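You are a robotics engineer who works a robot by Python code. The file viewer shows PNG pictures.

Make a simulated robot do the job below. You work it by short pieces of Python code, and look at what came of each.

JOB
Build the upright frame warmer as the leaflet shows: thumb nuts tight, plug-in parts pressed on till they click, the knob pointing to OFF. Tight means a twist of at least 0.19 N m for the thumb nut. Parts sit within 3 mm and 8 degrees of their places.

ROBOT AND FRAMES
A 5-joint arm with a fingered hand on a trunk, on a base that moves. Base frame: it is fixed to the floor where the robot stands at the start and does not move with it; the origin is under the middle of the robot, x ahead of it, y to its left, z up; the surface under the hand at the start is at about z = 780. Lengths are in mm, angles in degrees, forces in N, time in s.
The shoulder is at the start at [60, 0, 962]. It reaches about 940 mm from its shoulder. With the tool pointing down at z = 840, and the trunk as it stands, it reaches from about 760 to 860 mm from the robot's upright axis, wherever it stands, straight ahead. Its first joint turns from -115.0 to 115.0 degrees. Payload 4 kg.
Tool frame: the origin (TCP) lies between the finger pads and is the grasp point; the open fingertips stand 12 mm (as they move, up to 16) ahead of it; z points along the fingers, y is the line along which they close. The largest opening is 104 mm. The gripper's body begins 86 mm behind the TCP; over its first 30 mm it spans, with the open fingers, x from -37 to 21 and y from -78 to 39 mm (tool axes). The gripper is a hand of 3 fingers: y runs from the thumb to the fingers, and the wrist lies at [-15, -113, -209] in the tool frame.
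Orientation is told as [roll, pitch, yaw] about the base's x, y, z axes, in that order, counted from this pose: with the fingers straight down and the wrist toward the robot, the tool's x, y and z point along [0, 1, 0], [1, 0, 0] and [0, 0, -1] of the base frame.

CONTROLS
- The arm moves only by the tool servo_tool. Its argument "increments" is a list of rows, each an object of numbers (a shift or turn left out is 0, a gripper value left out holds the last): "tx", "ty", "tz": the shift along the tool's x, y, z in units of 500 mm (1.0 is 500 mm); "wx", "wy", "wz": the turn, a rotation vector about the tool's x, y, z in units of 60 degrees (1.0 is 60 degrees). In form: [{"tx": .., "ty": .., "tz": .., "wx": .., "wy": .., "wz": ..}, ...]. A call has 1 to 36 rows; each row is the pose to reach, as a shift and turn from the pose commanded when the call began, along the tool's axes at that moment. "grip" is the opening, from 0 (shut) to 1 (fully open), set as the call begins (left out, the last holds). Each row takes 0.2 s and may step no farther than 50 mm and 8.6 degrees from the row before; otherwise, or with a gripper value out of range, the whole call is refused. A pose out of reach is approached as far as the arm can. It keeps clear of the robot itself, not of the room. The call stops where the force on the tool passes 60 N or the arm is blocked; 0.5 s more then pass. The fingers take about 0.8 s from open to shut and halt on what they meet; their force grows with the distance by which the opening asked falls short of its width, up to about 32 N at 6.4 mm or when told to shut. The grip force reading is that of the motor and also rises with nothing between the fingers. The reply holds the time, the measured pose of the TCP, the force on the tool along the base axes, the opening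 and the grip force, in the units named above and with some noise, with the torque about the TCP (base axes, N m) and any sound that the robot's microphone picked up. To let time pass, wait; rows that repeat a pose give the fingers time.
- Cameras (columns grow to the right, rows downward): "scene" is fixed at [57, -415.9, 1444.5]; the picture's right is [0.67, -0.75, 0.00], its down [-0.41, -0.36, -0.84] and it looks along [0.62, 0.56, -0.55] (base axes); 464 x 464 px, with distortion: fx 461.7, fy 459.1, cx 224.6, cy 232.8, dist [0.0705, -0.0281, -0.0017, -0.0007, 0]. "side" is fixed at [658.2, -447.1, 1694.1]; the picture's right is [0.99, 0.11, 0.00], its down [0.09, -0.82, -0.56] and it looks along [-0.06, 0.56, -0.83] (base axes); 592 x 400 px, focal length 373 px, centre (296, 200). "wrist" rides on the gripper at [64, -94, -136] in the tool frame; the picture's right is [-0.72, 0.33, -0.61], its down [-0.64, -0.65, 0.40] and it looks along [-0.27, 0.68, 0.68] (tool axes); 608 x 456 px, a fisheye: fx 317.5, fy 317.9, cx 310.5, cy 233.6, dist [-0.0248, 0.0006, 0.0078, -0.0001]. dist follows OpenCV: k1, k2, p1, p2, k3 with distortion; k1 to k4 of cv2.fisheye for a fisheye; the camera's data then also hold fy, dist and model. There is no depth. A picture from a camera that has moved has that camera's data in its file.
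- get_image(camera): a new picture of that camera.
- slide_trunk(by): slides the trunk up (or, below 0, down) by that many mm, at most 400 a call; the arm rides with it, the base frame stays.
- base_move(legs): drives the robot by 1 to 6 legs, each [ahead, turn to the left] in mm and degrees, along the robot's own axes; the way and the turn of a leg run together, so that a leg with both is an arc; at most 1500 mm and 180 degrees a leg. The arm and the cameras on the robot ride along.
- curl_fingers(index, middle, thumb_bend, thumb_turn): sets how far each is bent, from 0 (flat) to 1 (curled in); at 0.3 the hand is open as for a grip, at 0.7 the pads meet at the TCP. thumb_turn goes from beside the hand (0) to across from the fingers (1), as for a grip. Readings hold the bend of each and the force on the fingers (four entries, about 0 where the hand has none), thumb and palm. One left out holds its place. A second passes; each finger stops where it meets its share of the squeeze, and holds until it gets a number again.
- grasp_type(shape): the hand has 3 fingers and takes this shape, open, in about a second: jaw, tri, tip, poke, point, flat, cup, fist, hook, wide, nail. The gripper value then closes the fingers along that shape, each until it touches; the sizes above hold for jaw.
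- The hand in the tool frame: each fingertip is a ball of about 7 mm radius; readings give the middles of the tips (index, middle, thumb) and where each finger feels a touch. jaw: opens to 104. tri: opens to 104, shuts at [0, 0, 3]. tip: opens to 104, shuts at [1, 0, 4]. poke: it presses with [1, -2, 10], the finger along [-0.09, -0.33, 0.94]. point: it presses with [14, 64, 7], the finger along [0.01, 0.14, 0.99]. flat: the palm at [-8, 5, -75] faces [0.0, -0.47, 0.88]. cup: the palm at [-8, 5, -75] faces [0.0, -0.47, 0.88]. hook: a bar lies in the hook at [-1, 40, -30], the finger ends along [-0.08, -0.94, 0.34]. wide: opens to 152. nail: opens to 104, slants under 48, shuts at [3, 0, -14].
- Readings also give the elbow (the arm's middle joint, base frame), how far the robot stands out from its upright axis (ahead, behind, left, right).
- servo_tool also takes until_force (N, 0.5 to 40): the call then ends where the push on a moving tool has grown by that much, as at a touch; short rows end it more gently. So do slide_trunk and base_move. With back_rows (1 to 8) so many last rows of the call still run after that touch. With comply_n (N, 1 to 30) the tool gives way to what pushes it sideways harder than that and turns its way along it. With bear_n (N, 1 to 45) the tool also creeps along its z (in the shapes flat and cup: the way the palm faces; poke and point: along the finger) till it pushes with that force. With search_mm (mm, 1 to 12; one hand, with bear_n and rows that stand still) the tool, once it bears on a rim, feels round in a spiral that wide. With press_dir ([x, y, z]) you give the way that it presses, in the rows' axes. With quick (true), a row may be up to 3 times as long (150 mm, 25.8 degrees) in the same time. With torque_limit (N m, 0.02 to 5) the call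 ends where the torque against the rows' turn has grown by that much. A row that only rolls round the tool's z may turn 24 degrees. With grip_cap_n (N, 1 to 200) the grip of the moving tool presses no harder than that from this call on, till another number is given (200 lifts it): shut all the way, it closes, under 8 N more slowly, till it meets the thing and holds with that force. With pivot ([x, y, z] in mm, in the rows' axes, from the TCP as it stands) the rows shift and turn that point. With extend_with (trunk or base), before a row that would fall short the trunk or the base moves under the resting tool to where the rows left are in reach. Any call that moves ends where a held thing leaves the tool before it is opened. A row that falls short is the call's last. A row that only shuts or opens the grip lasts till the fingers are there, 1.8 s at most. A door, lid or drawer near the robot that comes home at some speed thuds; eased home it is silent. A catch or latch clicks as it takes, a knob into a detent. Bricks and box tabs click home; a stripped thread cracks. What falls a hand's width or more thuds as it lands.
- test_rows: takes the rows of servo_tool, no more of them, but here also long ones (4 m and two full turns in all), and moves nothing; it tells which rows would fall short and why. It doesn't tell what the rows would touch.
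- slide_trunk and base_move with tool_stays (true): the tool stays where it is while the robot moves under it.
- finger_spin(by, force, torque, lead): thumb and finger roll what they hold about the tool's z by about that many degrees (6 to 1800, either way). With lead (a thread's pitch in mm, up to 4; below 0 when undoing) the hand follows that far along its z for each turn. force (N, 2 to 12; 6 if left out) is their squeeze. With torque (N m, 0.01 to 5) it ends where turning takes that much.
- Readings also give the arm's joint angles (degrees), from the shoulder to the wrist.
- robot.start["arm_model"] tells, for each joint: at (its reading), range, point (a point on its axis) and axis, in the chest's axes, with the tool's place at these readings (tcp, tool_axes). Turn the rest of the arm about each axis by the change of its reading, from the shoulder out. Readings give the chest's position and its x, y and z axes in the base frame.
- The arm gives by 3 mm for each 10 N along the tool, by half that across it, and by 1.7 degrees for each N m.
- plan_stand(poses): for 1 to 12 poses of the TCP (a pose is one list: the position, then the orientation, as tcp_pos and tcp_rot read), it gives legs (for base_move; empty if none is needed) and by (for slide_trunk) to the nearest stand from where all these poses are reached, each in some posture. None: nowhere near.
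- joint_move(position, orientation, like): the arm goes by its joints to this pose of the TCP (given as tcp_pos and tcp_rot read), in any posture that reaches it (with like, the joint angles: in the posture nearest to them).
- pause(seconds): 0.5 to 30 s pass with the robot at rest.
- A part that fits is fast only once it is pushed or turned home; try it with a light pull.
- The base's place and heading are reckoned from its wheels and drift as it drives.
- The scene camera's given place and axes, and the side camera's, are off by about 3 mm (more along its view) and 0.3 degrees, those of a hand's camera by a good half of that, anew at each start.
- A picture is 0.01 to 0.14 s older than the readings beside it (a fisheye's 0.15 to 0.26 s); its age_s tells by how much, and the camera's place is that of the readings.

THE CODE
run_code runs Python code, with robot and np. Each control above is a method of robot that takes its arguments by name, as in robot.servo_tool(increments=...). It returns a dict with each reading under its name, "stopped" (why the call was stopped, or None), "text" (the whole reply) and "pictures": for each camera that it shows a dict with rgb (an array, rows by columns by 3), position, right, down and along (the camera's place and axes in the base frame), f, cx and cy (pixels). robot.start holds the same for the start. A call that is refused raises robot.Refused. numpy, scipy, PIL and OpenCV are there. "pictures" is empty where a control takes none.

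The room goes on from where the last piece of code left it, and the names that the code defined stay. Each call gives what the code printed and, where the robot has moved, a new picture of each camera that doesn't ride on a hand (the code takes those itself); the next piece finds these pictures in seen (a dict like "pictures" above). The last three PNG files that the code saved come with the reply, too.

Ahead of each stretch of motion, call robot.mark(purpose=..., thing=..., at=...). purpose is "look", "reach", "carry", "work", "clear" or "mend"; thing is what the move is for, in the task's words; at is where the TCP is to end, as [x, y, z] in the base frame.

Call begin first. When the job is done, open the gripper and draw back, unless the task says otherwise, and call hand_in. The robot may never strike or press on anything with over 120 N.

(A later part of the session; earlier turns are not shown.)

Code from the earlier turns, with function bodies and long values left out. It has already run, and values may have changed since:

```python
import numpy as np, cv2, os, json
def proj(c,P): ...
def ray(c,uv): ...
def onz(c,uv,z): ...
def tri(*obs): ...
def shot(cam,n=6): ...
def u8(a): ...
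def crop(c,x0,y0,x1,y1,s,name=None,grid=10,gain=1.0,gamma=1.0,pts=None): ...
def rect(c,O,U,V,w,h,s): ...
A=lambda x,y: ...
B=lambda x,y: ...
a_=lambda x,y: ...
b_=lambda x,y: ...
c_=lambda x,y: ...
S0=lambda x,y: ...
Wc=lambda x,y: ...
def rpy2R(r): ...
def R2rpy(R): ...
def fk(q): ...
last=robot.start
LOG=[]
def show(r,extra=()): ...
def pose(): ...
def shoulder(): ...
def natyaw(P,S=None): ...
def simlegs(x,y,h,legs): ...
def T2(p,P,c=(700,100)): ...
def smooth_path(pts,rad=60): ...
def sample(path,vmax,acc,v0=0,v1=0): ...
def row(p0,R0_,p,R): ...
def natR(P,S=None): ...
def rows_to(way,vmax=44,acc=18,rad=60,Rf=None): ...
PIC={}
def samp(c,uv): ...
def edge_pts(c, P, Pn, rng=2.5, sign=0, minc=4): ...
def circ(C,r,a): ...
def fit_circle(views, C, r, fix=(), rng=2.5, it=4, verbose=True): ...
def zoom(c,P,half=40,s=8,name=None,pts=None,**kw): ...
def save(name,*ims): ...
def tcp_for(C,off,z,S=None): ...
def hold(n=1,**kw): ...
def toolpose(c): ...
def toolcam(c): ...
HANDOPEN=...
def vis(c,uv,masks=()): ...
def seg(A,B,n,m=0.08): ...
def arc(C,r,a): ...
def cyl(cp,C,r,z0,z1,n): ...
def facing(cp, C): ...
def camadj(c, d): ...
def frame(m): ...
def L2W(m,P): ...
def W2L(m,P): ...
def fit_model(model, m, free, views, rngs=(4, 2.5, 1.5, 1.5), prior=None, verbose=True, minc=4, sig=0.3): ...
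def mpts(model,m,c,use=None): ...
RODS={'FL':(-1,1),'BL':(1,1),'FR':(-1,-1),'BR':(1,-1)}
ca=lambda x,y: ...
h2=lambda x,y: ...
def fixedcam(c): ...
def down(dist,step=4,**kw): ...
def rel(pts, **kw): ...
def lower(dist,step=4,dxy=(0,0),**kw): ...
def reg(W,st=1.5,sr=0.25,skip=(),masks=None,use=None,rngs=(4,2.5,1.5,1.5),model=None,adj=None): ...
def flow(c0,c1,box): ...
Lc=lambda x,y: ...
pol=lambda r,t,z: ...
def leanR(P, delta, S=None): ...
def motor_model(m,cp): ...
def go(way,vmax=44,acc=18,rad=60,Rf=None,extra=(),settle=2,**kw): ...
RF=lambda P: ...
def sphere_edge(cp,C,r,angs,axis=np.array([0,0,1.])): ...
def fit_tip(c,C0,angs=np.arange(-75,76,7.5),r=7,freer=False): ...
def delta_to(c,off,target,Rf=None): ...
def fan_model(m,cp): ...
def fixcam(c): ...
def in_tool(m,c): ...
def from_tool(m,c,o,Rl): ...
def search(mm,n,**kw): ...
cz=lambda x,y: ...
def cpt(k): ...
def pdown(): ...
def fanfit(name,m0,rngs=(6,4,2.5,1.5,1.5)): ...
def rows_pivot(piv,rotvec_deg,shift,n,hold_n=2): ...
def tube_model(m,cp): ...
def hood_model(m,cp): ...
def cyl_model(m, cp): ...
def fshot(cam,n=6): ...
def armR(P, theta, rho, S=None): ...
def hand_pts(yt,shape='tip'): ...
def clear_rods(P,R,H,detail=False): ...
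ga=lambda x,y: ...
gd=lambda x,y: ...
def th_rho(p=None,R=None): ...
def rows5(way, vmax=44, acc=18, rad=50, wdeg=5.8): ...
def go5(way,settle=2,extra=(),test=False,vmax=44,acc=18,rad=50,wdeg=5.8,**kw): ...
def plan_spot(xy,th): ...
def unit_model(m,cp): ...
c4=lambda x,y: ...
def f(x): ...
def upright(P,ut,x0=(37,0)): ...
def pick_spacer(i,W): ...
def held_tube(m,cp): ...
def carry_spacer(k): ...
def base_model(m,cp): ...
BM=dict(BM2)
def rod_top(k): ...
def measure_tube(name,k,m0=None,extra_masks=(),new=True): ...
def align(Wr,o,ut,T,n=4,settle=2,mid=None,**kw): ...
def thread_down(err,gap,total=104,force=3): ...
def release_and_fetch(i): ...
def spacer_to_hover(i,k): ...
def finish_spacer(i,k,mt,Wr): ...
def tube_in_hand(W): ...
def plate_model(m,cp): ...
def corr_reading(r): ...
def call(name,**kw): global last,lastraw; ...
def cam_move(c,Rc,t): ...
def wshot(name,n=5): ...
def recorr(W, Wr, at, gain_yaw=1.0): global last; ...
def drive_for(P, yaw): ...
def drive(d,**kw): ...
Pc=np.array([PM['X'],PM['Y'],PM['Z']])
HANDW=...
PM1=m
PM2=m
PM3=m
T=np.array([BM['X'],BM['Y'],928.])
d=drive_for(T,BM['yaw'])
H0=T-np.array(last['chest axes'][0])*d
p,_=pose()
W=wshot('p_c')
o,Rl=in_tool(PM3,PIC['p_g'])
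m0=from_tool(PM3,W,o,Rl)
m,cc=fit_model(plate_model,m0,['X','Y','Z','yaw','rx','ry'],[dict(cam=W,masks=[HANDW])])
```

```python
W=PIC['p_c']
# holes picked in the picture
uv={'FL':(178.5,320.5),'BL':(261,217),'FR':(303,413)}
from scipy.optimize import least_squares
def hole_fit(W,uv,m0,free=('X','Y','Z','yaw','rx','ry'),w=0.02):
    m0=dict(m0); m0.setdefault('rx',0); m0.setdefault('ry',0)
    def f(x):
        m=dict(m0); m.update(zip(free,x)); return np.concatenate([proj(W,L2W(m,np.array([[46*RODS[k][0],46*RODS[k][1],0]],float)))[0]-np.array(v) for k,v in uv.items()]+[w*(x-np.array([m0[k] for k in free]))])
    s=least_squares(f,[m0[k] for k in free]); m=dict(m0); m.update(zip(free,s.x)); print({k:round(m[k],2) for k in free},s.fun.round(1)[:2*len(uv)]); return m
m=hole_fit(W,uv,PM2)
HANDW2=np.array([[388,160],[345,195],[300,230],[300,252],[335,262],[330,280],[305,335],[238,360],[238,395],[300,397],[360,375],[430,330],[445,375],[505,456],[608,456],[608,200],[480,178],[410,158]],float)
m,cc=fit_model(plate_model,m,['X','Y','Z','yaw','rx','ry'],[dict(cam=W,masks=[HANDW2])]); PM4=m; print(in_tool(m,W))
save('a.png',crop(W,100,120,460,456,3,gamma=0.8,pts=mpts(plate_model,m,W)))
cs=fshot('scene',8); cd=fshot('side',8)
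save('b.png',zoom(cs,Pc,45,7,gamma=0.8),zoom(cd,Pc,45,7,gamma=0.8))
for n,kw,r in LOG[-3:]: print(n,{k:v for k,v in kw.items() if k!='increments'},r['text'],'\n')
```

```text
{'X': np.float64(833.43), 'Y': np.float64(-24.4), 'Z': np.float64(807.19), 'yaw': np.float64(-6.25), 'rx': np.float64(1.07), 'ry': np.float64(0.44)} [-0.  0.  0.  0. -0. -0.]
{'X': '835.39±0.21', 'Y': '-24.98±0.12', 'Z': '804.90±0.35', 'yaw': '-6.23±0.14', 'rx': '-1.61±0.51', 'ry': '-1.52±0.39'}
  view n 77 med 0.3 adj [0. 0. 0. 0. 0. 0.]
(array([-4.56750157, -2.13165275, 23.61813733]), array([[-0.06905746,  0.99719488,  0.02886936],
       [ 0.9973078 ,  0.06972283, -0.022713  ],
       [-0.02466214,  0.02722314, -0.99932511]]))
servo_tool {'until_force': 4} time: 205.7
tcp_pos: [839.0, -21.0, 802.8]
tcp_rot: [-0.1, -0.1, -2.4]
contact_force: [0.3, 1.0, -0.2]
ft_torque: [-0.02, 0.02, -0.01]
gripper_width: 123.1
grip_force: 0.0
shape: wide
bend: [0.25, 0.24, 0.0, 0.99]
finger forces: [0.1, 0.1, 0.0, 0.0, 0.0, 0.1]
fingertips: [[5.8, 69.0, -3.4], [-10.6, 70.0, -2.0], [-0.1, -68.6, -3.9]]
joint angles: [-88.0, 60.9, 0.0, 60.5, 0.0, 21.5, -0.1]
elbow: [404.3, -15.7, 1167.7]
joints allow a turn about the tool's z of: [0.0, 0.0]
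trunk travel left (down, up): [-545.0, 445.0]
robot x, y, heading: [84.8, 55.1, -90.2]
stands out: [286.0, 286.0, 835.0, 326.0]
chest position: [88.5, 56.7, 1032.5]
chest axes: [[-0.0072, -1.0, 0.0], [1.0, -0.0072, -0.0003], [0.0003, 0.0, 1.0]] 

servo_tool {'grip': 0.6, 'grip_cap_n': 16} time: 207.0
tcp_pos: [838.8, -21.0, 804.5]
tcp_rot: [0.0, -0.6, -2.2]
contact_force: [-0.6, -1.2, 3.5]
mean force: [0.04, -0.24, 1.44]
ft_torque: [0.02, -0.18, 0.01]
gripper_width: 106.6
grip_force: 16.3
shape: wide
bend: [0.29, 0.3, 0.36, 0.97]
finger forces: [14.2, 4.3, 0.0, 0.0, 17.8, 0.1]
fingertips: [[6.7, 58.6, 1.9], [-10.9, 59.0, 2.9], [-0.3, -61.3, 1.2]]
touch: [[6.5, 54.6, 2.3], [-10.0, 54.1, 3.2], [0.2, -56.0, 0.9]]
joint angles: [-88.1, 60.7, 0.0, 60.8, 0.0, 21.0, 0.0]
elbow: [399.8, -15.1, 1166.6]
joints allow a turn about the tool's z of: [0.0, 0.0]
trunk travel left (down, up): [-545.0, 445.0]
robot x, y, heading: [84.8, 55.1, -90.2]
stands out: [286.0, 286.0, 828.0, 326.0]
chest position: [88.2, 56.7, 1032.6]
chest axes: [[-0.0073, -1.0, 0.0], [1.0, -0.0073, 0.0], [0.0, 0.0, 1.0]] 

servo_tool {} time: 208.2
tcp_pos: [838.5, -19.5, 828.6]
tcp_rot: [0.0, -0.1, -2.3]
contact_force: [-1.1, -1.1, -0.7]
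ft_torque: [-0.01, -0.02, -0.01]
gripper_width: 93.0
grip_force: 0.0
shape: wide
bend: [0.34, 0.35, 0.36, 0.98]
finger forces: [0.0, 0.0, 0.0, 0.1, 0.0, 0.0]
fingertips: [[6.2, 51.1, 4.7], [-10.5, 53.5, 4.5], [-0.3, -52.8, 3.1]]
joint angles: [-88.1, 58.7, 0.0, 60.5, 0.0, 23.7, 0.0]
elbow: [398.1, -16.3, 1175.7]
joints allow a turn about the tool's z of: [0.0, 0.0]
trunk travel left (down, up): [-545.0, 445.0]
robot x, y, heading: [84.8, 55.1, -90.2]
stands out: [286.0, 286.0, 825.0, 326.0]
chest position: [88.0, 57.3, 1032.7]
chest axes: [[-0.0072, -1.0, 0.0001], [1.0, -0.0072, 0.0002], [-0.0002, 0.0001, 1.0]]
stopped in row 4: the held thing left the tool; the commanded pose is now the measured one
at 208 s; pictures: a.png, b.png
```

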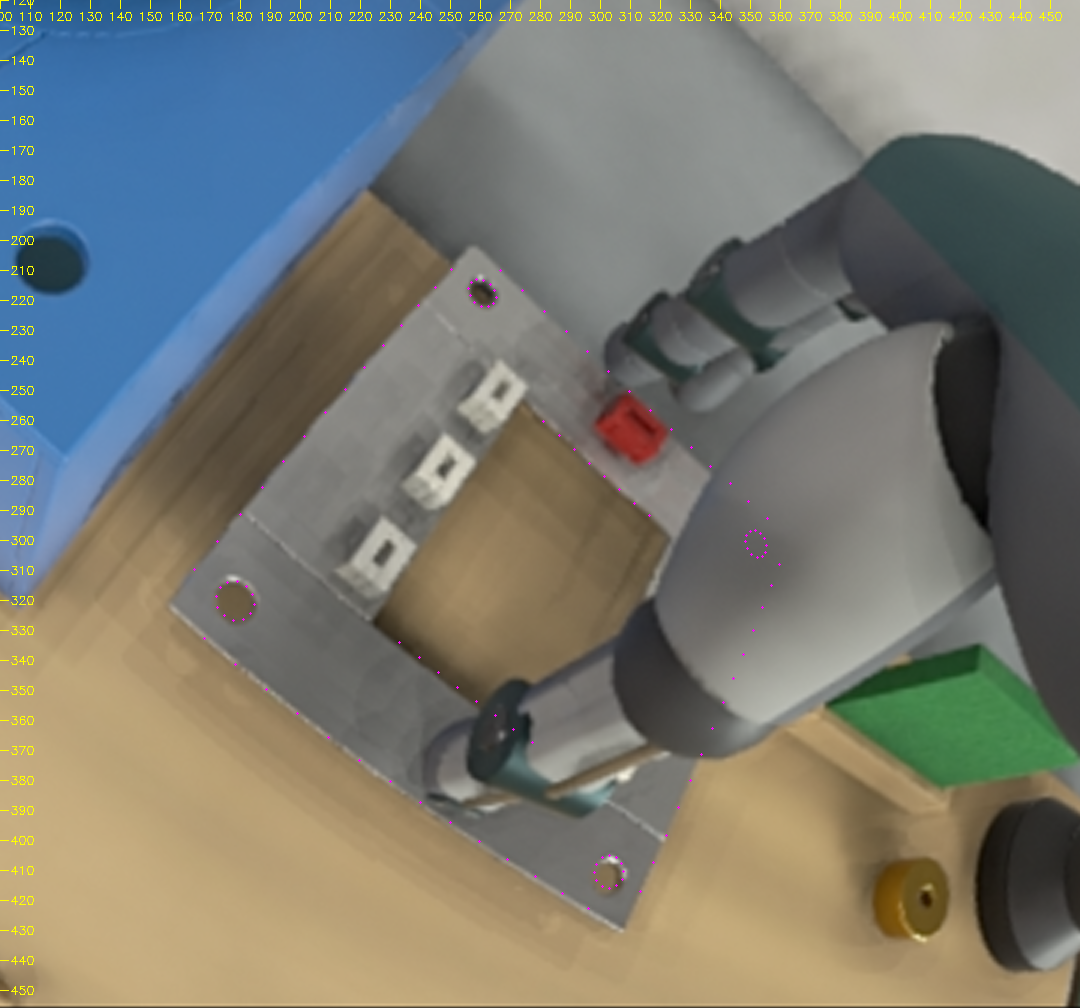

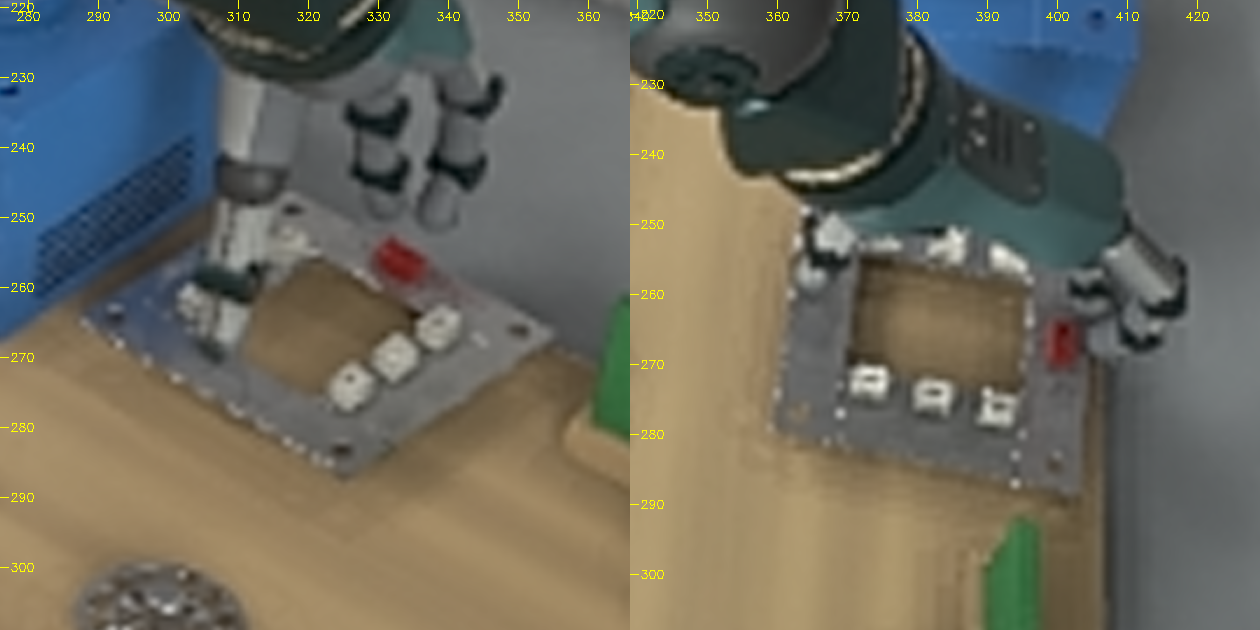

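```python
robot.mark(purpose='mend',thing='heater frame',at=[835.4,-24.2,800])
W=PIC['p_c']
d=delta_to(W,[-1,0,-4.4],[835.5,-25,804.7]); print(d)
zs=[0,-3,-8,-14,-19,-23,-26,d[2]]
fr=[0.5,0.9,1,1,1,1,1,1]
rel([[d[0]*f,d[1]*f,z] for z,f in zip(zs,fr)],grip=0.785,until_force=3,extra=['fingertips','finger forces'])
if not last['stopped']:
    hold(2,grip=0.6,grip_cap_n=9)
W=wshot('p_g2')
m,cc=fit_model(plate_model,hole_fit(W,{},PM4) if 0 else dict(PM4,rx=0,ry=0),['X','Y','Z','yaw'],[dict(cam=W,masks=[HANDW,HANDW2])],rngs=(6,4,2.5,1.5)); PM5=m
print(in_tool(m,W))
save('a.png',crop(W,100,120,460,456,3,gamma=0.8,pts=mpts(plate_model,m,W)))
```

```text
[ -2.10812854  -3.52972147 -28.22168275]
stopped=None | time=210.3 | tcp_pos=[837.5, -22.4, 798.4] | tcp_rot=[-0.1, -0.2, -2.4] | contact_force=[-0.1, 0.4, 0.3] | ft_torque=[0.0, 0.0, 0.03] | gripper_width=116.4 | grip_force=0.0 | fingertips=[[5.5, 65.0, 0.9], [-11.1, 67.3, -0.4], [-0.4, -66.4, -3.6]] | finger forces=[0.2, 0.0, 0.0, 0.0, 0.0, 0.0]
   > joints allow a turn about the tool's z of: [0.0, 0.0]
stopped=None | time=211.5 | tcp_pos=[836.9, -21.7, 799.6] | tcp_rot=[-0.1, -0.3, -2.4] | contact_force=[-0.9, -0.5, 3.4] | ft_torque=[0.0, 0.08, -0.01] | gripper_width=109.8 | grip_force=8.7 | fingertips=[[5.4, 60.0, 1.3], [-10.8, 60.3, 2.4], [-0.1, -62.8, -0.4]] | finger forces=[7.8, 0.0, 0.0, 0.0, 9.9, 0.1]
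   > mean force: [-0.35, 0.0, 2.37]
   > touch: [[7.2, 53.3, -3.4], -, [-0.1, -57.2, -3.1]]
   > joints allow a turn about the tool's z of: [0.0, 0.0]
p_g2 tool by camera [836.9 -22.2 800.6] [-0.1  -0.14 -2.37]
{'X': '833.51±0.21', 'Y': '-23.79±0.10', 'Z': '804.30±0.28', 'yaw': '-5.15±0.12'}
  view n 57 med 0.3 adj [0. 0. 0. 0. 0. 0.]
(array([-1.71351725, -3.32549916, -3.68692639]), array([[-0.04857078,  0.99881827, -0.00171288],
       [ 0.99881664,  0.04857483,  0.00241087],
       [ 0.00249123, -0.00159375, -0.99999563]]))
at 211 s; pictures: scene, side, a.png
```

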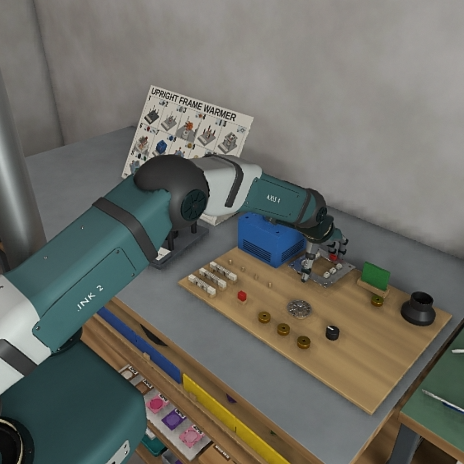

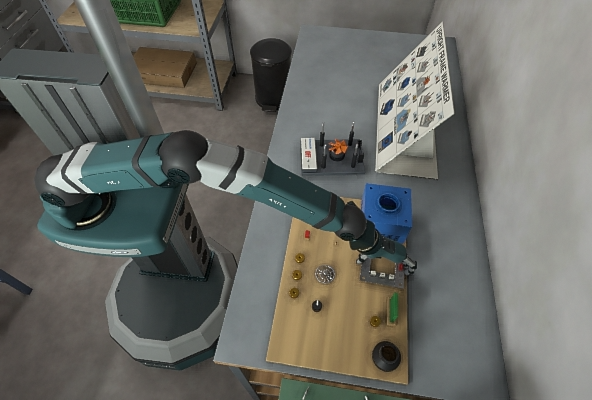

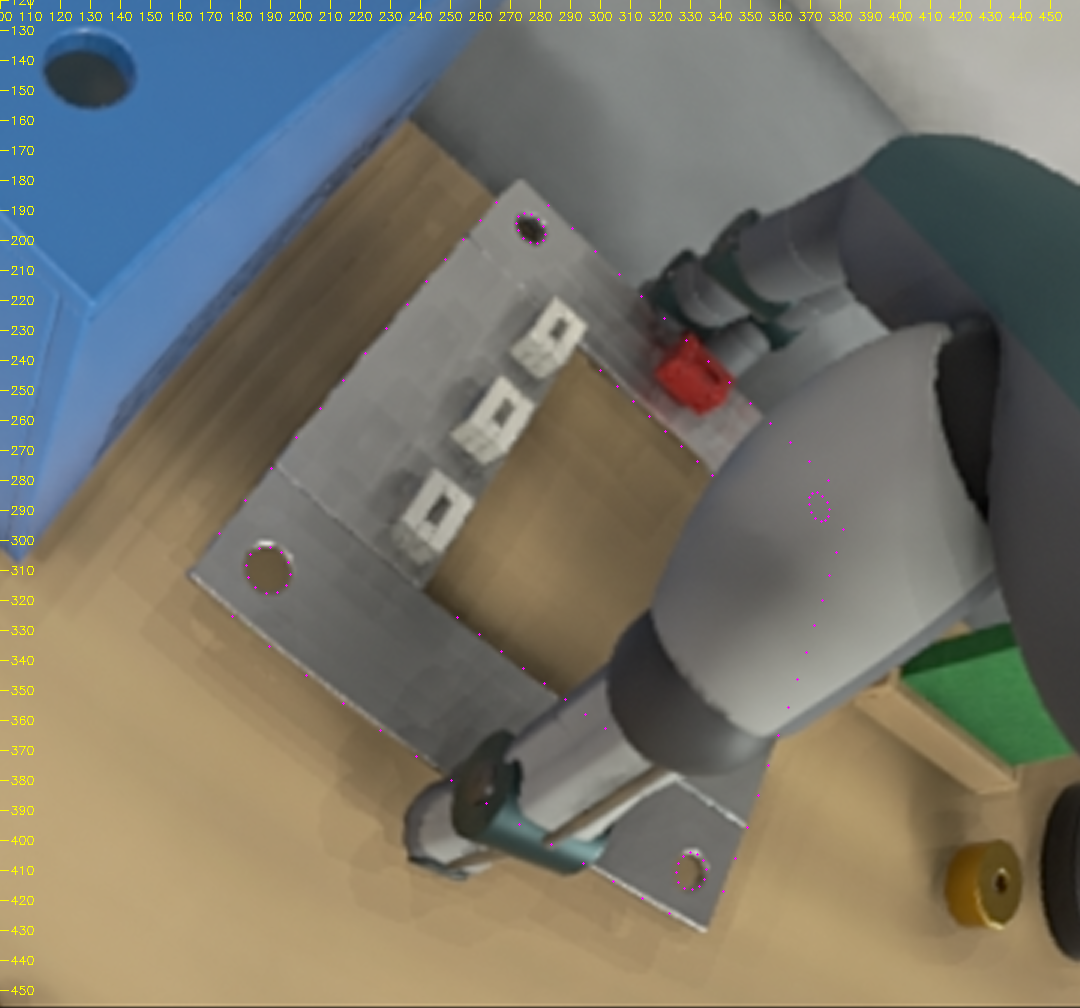

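```python
print(last['bend'])
r=call('curl_fingers',middle=0.36); show(r,['bend','fingertips','finger forces','touch'])
```

```text
[0.29, 0.3, 0.38, 0.97]
stopped=None | time=212.3 | tcp_pos=[836.6, -21.6, 799.5] | tcp_rot=[-0.1, 0.1, -2.4] | contact_force=[-0.7, -0.9, 3.2] | ft_torque=[0.03, 0.14, 0.02] | gripper_width=108.3 | grip_force=9.8 | bend=[0.29, 0.32, 0.36, 0.97] | fingertips=[[5.4, 60.5, 1.6], [-10.9, 57.1, 2.6], [-0.1, -62.8, -0.4]] | finger forces=[5.0, 3.8, 0.0, 0.1, 10.7, 0.0] | touch=[[6.3, 54.2, -3.5], [-11.3, 53.2, 0.2], [0.0, -57.0, -3.3]]
   > mean force: [-1.25, -0.61, 3.66]
   > touch: [[6.3, 54.2, -3.5], [-11.3, 53.2, 0.2], [0.0, -57.0, -3.3]]
at 212 s; pictures: scene, side
```

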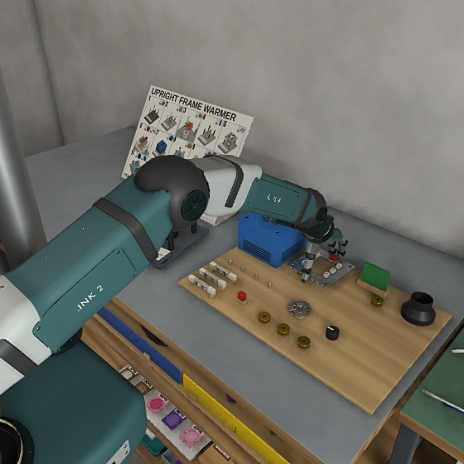

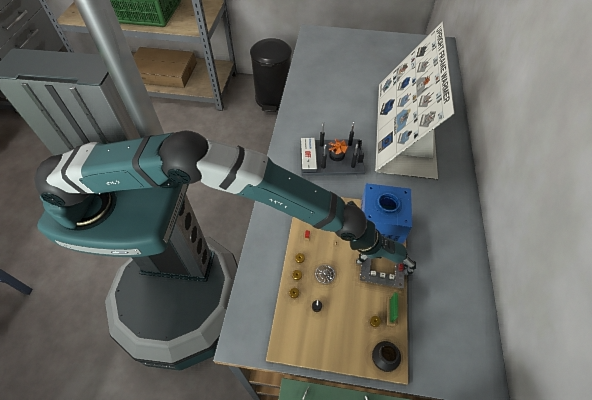

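```python
W=wshot('p_g3')
m,cc=fit_model(plate_model,dict(PM5,rx=0,ry=0),['X','Y','Z','yaw','rx','ry'],[dict(cam=W,masks=[HANDW,HANDW2])]); PM5=m
print(in_tool(m,W))
robot.mark(purpose='carry',thing='heater frame',at=[836,-22,808])
rel([[0,0,z] for z in (1.5,3.5,6,8,8,8)],extra=['fingertips','finger forces','touch'])
W=wshot('p_g4')
o,Rl=in_tool(PM5,PIC['p_g3']); m0=from_tool(PM5,W,o,Rl)
m,cc=fit_model(plate_model,m0,['X','Y','Z','yaw','rx','ry'],[dict(cam=W,masks=[HANDW,HANDW2])],rngs=(6,4,2.5,1.5)); print(in_tool(m,W)); PM6=m
save('a.png',crop(W,100,120,460,456,3,gamma=0.8,pts=mpts(plate_model,m,W)))
```

```text
p_g3 tool by camera [836.8 -22.2 799.8] [-0.14  0.16 -2.27]
{'X': '835.30±0.37', 'Y': '-23.89±0.12', 'Z': '802.96±0.44', 'yaw': '-4.98±0.14', 'rx': '-1.35±0.54', 'ry': '-1.25±0.45'}
  view n 54 med 0.23 adj [0. 0. 0. 0. 0. 0.]
(array([-1.73599656, -1.46633268, -3.18259624]), array([[-0.0473875 ,  0.99863129,  0.02213542],
       [ 0.9985744 ,  0.04790658, -0.02354006],
       [-0.02456827,  0.02098836, -0.99947781]]))
stopped=None | time=213.8 | tcp_pos=[837.1, -23.0, 806.2] | tcp_rot=[-0.1, 0.0, -2.4] | contact_force=[0.5, -0.5, -1.5] | ft_torque=[0.01, 0.01, -0.02] | gripper_width=107.5 | grip_force=9.8 | fingertips=[[6.8, 60.1, 2.3], [-10.9, 57.1, 2.6], [0.9, -62.5, 0.1]] | finger forces=[5.9, 4.4, 0.1, 0.0, 10.0, 0.0] | touch=[[6.9, 53.3, -1.4], [-10.5, 53.2, 0.2], [0.0, -56.7, -1.4]]
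   > mean force: [0.3, 0.05, -0.87]
   > touch: [[6.9, 53.3, -1.4], [-10.5, 53.2, 0.2], [0.0, -56.7, -1.4]]
   > joints allow a turn about the tool's z of: [0.0, 0.0]
p_g4 tool by camera [837.1 -23.6 806.3] [-0.14  0.02 -2.41]
{'X': '835.84±0.65', 'Y': '-24.93±0.16', 'Z': '806.15±1.24', 'yaw': '-4.81±0.19', 'rx': '-3.41±0.77', 'ry': '-5.39±0.93'}
  view n 46 med 0.24 adj [0. 0. 0. 0. 0. 0.]
(array([-1.40844093, -1.18443909,  0.15354087]), array([[-0.0419818 ,  0.99725771,  0.06094739],
       [ 0.99466457,  0.04747024, -0.09159132],
       [-0.09423334,  0.05677704, -0.9939298 ]]))
at 214 s; pictures: scene, side, a.png
```

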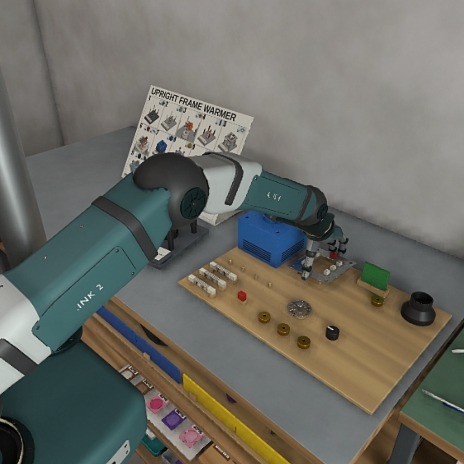

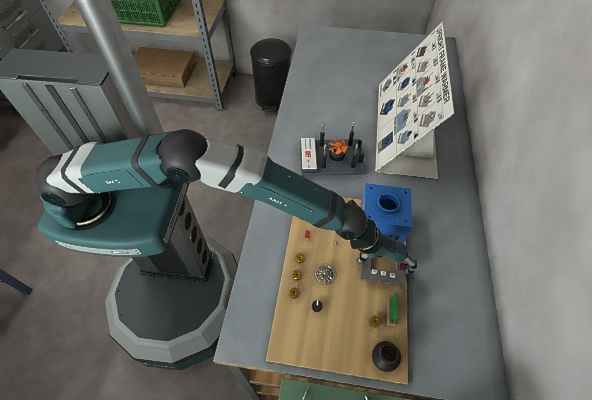

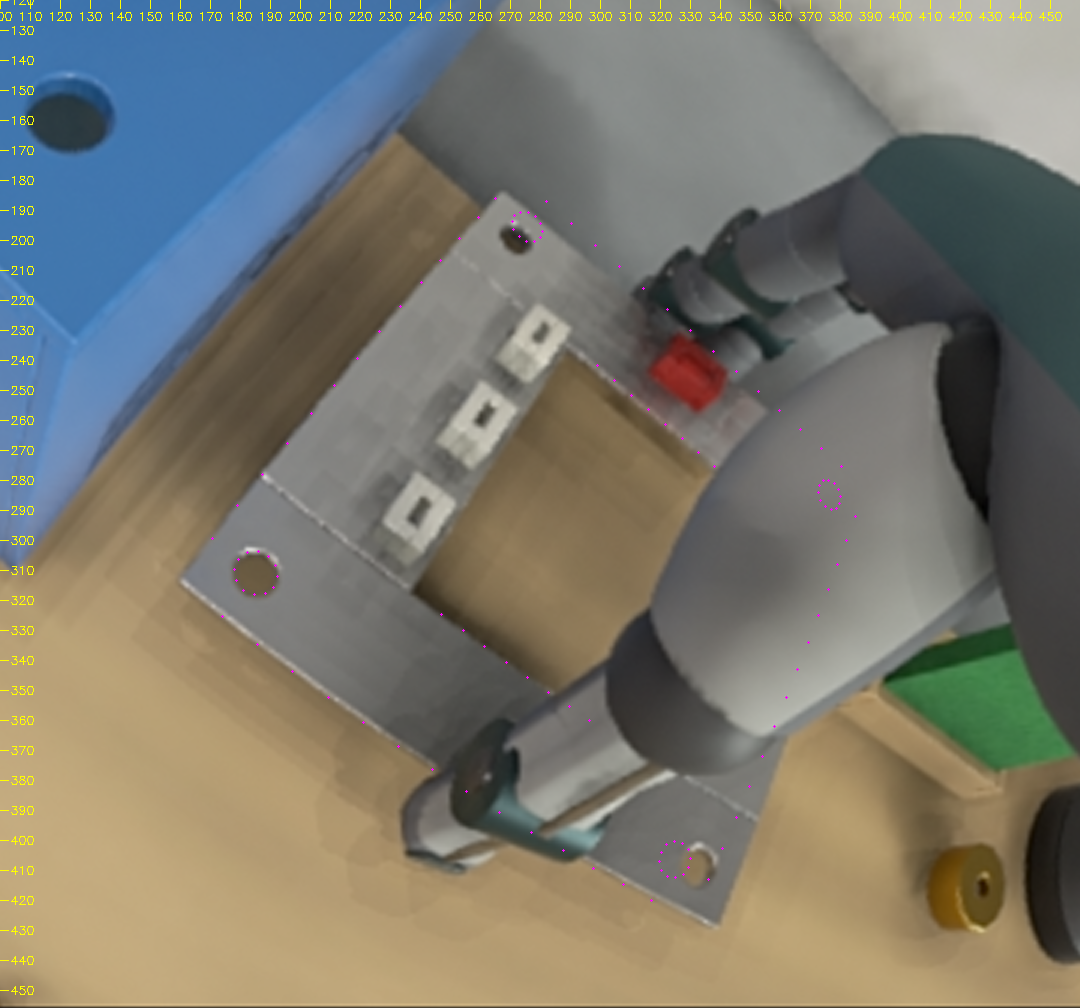

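```python
W=PIC['p_g4']
m=hole_fit(W,{'FL':(185.3,311),'BL':(272,199.5),'FR':(333,408.5)},m0)
HANDW3=np.array([[388,160],[345,188],[308,215],[318,232],[345,245],[352,258],[320,300],[300,345],[232,390],[236,410],[262,412],[305,402],[355,375],[430,330],[445,375],[505,456],[608,456],[608,200],[480,178],[410,158]],float)
m,cc=fit_model(plate_model,m,['X','Y','Z','yaw','rx','ry'],[dict(cam=W,masks=[HANDW3])],rngs=(2.5,1.5,1.5)); print(in_tool(m,W)); PM6=m
save('a.png',crop(W,140,160,380,440,4,gamma=0.8,pts=mpts(plate_model,m,W)))
save('b.png',crop(PIC['p_g'],290,180,380,270,6,gamma=0.6),crop(PIC['p_g2'],290,180,380,270,6,gamma=0.6),crop(W,290,180,380,270,6,gamma=0.6))
cs=fshot('scene',8); cd=fshot('side',8)
save('c.png',zoom(cs,Pc,40,9,gamma=0.7),zoom(cd,Pc,40,9,gamma=0.7))
```

```text
{'X': np.float64(834.52), 'Y': np.float64(-24.58), 'Z': np.float64(808.43), 'yaw': np.float64(-5.23), 'rx': np.float64(-6.15), 'ry': np.float64(-0.55)} [ 0. -0. -0. -0. -0.  0.]
{'X': '834.36±0.20', 'Y': '-24.59±0.09', 'Z': '808.17±0.25', 'yaw': '-5.20±0.11', 'rx': '-6.33±0.44', 'ry': '-0.89±0.33'}
  view n 77 med 0.23 adj [0. 0. 0. 0. 0. 0.]
(array([-1.13467065, -2.68106693, -1.86881661]), array([[-0.04873039,  0.99290293,  0.10848562],
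       [ 0.99868804,  0.05014702, -0.01036699],
       [-0.01573365,  0.1078381 , -0.99404396]]))
at 214 s; pictures: a.png, b.png, c.png
```

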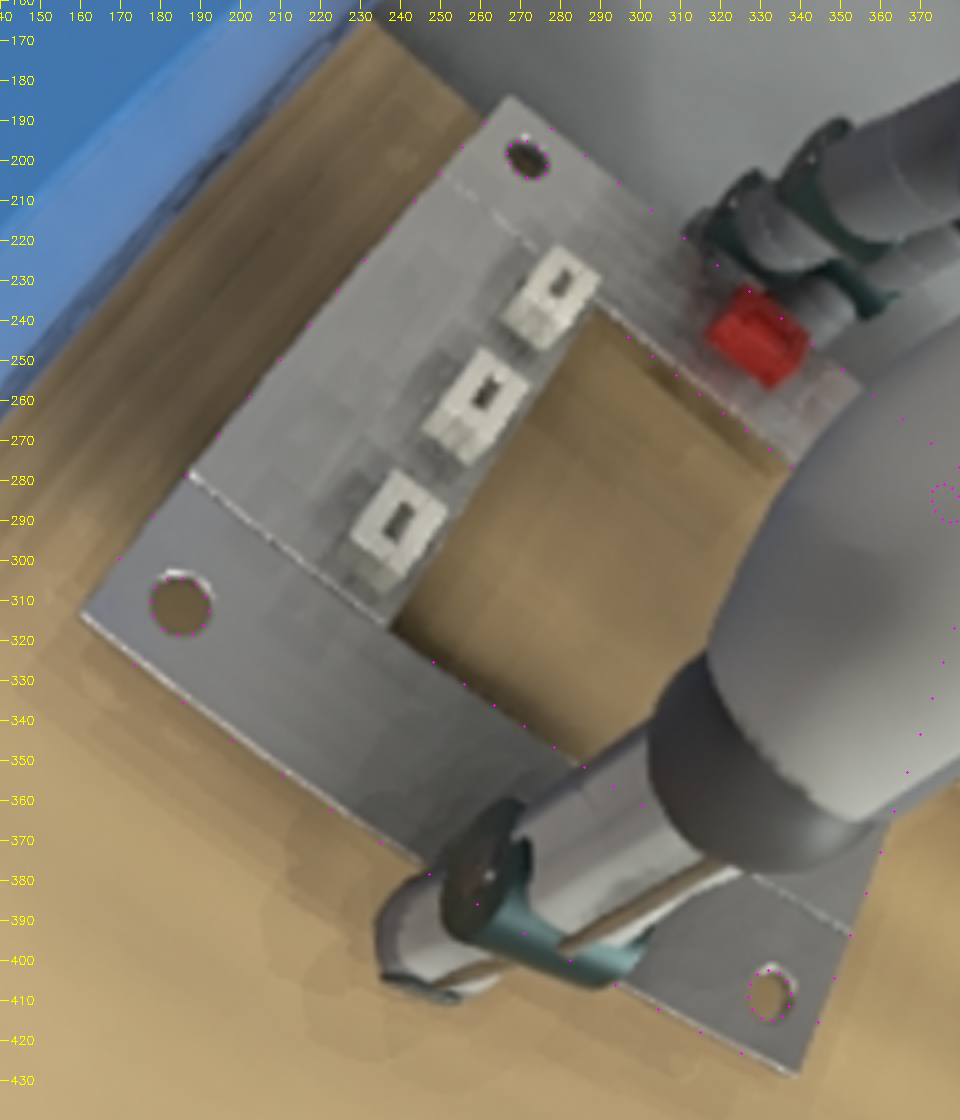

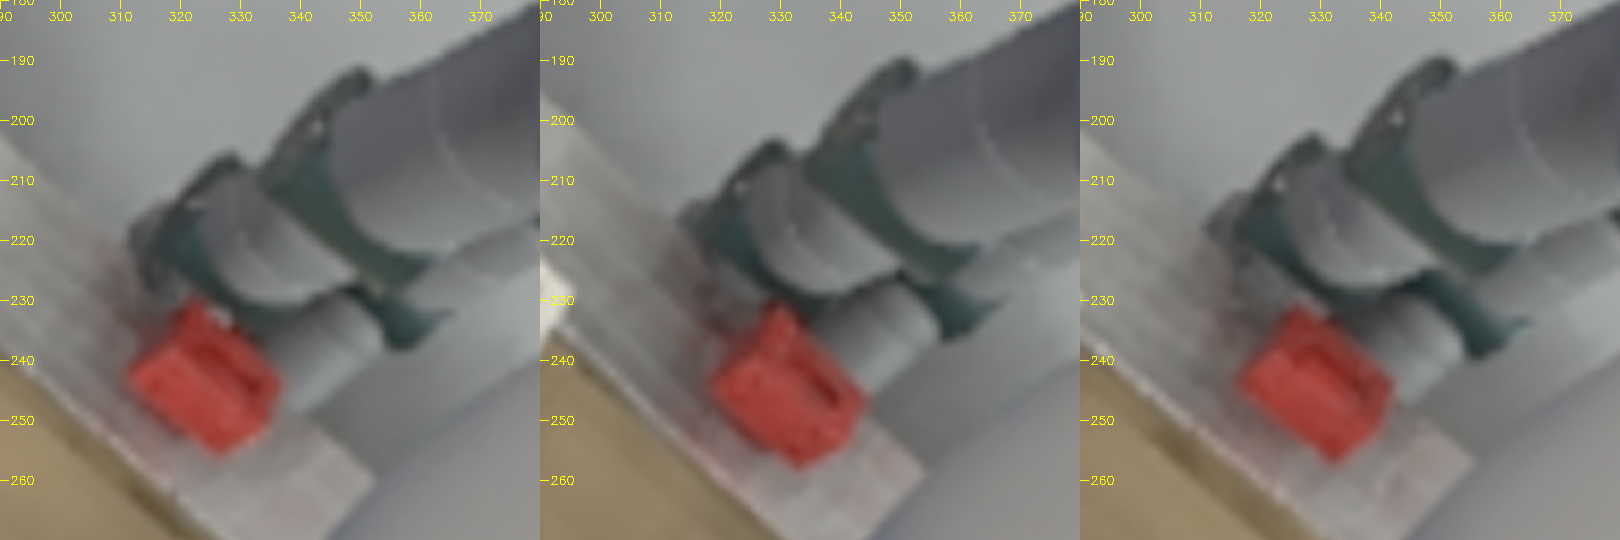

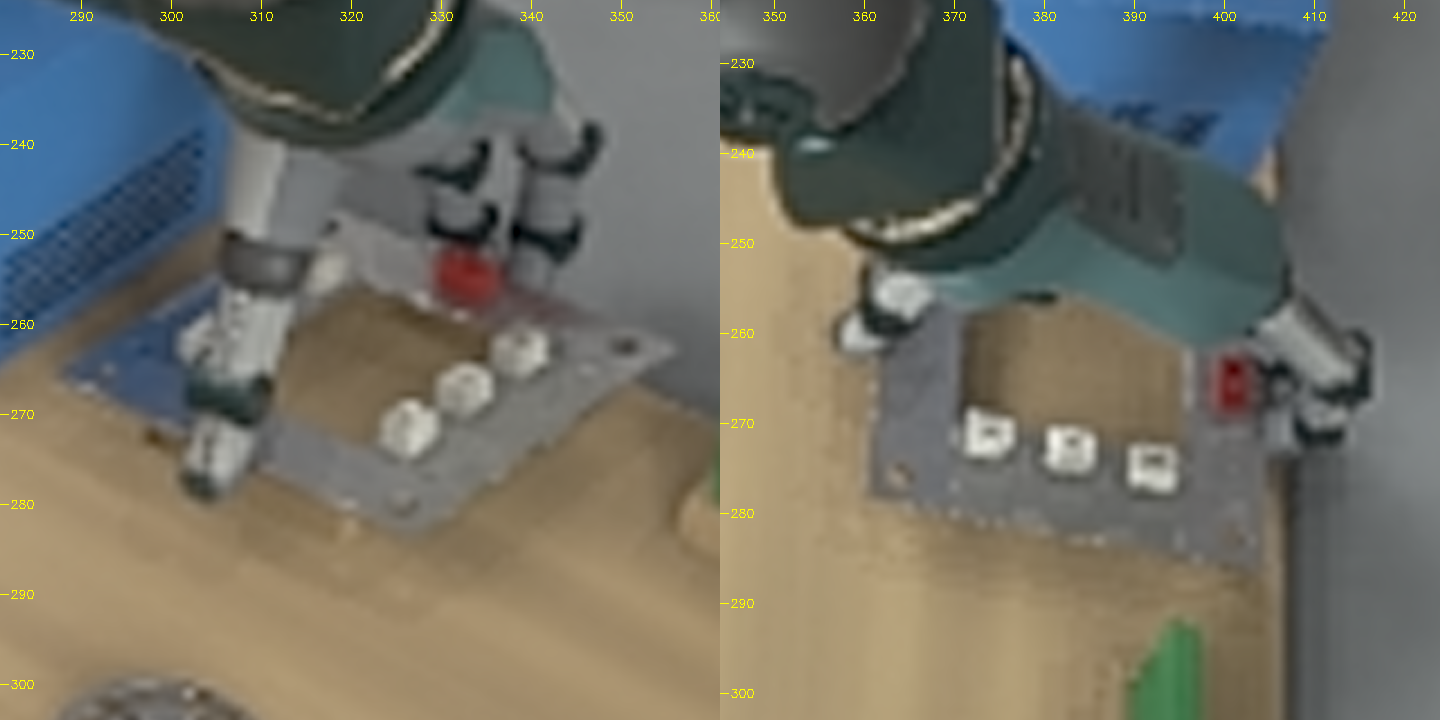

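```python
robot.mark(purpose='mend',thing='heater frame',at=[841.5,-22,797])
rel([[2.5,0.5,0],[4.8,1,-1.5],[4.8,1,-4],[4.8,1,-5.5]],extra=['finger forces'])
p,R=pose()
# open a little; pitch so that thumb and finger tips are level; sink to the board
Rn=armR(p,38.6,0)
rows=[row(p,R,p+[0,0,z],Rn) for z in (0,0,-1.5,-3,-4,-5,-6,-7)]
r=call('servo_tool',increments=rows,grip=0.775,grip_cap_n=8,until_force=2); show(r,['fingertips','finger forces','touch'])
W=wshot('p_g5')
m,cc=fit_model(plate_model,dict(PM6,X=839.2,Y=-23.6,Z=804.4,rx=0,ry=0),['X','Y','Z','yaw'],[dict(cam=W,masks=[HANDW3,HANDW])],rngs=(5,3,2,1.5)); print(in_tool(m,W)); PM7=m
p,R=toolpose(W); print('tips',(p+W['tips']@R.T).round(1))
save('a.png',crop(W,140,160,380,440,4,gamma=0.8,pts=mpts(plate_model,m,W)))
```

```text
stopped=None | time=214.9 | tcp_pos=[842.0, -20.0, 802.4] | tcp_rot=[-0.1, 0.1, -2.4] | contact_force=[-0.7, 0.6, -1.3] | ft_torque=[0.05, 0.08, 0.01] | gripper_width=107.8 | grip_force=11.6 | finger forces=[6.7, 4.8, 0.0, 0.0, 11.1, 0.0]
   > touch: [[6.9, 53.7, -1.6], [-11.1, 54.2, 1.7], [1.7, -56.4, -1.6]]
   > joints allow a turn about the tool's z of: [0.0, 0.0]
stopped=stopped in row 2: the force on the tool changed by as much as was asked; the commanded pose now lies on the row's line, as far along as the tool got | time=215.8 | tcp_pos=[842.4, -20.3, 799.3] | tcp_rot=[-0.1, -0.3, -2.3] | contact_force=[-0.2, -1.2, -0.7] | ft_torque=[0.04, 0.0, 0.0] | gripper_width=125.1 | grip_force=0.0 | fingertips=[[6.7, 68.1, -1.9], [-10.4, 67.1, 0.4], [1.2, -70.1, -4.4]] | finger forces=[0.0, 0.1, 0.0, 0.0, 0.0, 0.0] | touch=None
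   > joints allow a turn about the tool's z of: [0.0, 0.0]
   > stopped in row 2: the force on the tool changed by as much as was asked; the commanded pose now lies on the row's line, as far along as the tool got
p_g5 tool by camera [842.5 -20.5 801.2] [-0.04 -0.25 -2.23]
{'X': '838.25±0.22', 'Y': '-21.43±0.10', 'Z': '804.12±0.30', 'yaw': '-5.41±0.12'}
  view n 63 med 0.3 adj [0. 0. 0. 0. 0. 0.]
(array([-1.12863818, -4.19161191, -2.92155181]), array([[-5.53687371e-02,  9.98465752e-01, -6.66909968e-04],
       [ 9.98456116e-01,  5.53711463e-02,  4.40690468e-03],
       [ 4.43707097e-03, -4.21875589e-04, -9.99990067e-01]]))
tips [[910.8 -16.4 803.4]
 [909.1 -33.5 801.1]
 [772.5 -16.5 805.3]]
at 216 s; pictures: scene, side, a.png
```

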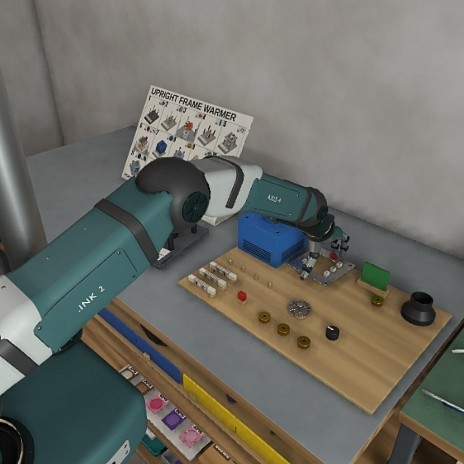

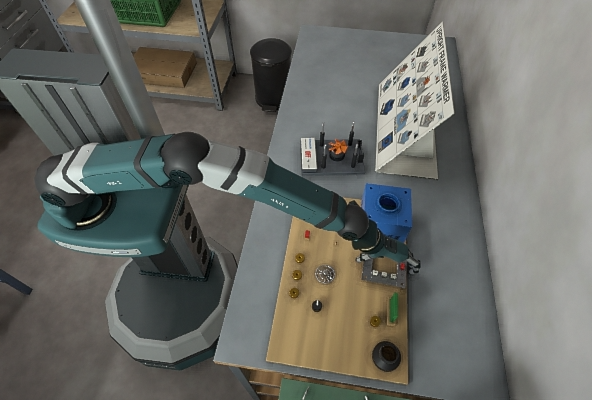

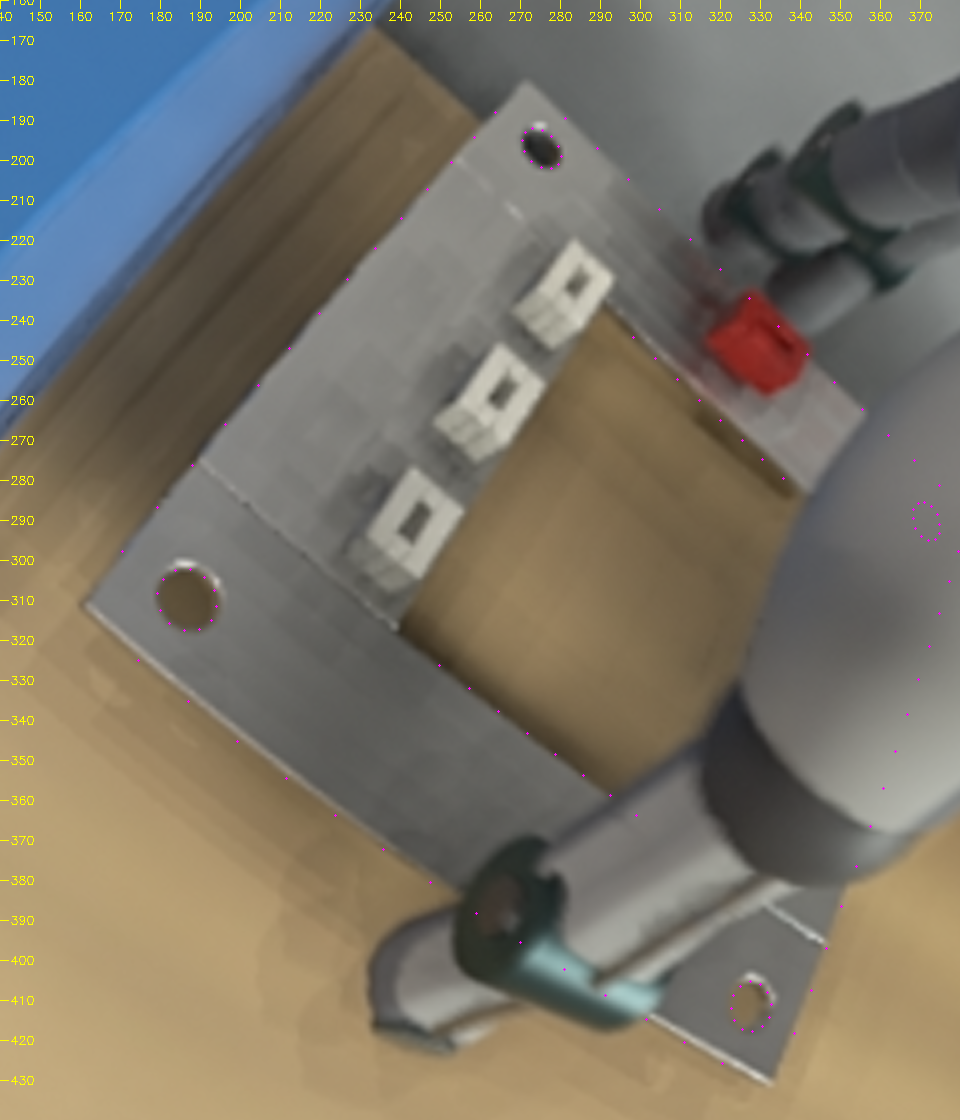

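```python
p,R=pose(); Rn=armR(p,38.4,0)
p[2]=p[2]  # offsets only
rows=[row(p,R,p+[-2.5*f,0,-4.2*f],Rn) for f in (0.5,0.85,1,1)]
r=call('servo_tool',increments=rows,grip=0.75,grip_cap_n=8); show(r,['fingertips','finger forces','touch','bend'])
W=wshot('p_g6')
m,cc=fit_model(plate_model,PM7,['X','Y','Z','yaw'],[dict(cam=W,masks=[HANDW3,HANDW])],rngs=(4,3,2,1.5)); print(in_tool(m,W)); PM7=m
p,R=toolpose(W); print('tips',(p+W['tips']@R.T).round(1))
save('a.png',crop(W,140,160,380,440,4,gamma=0.8,pts=mpts(plate_model,m,W)))
```

```text
stopped=None | time=217.1 | tcp_pos=[838.7, -20.5, 798.1] | tcp_rot=[-0.2, -1.4, -2.2] | contact_force=[-0.9, 0.0, 0.3] | ft_torque=[0.02, 0.01, 0.03] | gripper_width=115.8 | grip_force=0.1 | fingertips=[[5.8, 62.9, 0.3], [-11.0, 64.6, 0.5], [1.0, -64.1, -0.7]] | finger forces=[0.0, 0.0, 0.0, 0.0, 0.0, 0.1] | touch=None | bend=[0.29, 0.28, 0.19, 0.97]
   > joints allow a turn about the tool's z of: [0.0, 0.0]
p_g6 tool by camera [839.1 -22.2 798.3] [-0.07 -1.39 -2.42]
{'X': '837.88±0.20', 'Y': '-22.97±0.10', 'Z': '805.34±0.28', 'yaw': '-5.40±0.11'}
  view n 64 med 0.35 adj [0. 0. 0. 0. 0. 0.]
(array([-0.86888298, -0.9888943 , -7.09042733]), array([[-5.19441046e-02,  9.98649271e-01, -1.20171519e-03],
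       [ 9.98353946e-01,  5.19579668e-02,  2.42851431e-02],
       [ 2.43147792e-02,  6.17329094e-05, -9.99704350e-01]]))
tips [[902.2 -19.  799.5]
 [903.1 -35.9 799.4]
 [775.1 -18.4 797.4]]
at 217 s; pictures: scene, side, a.png
```

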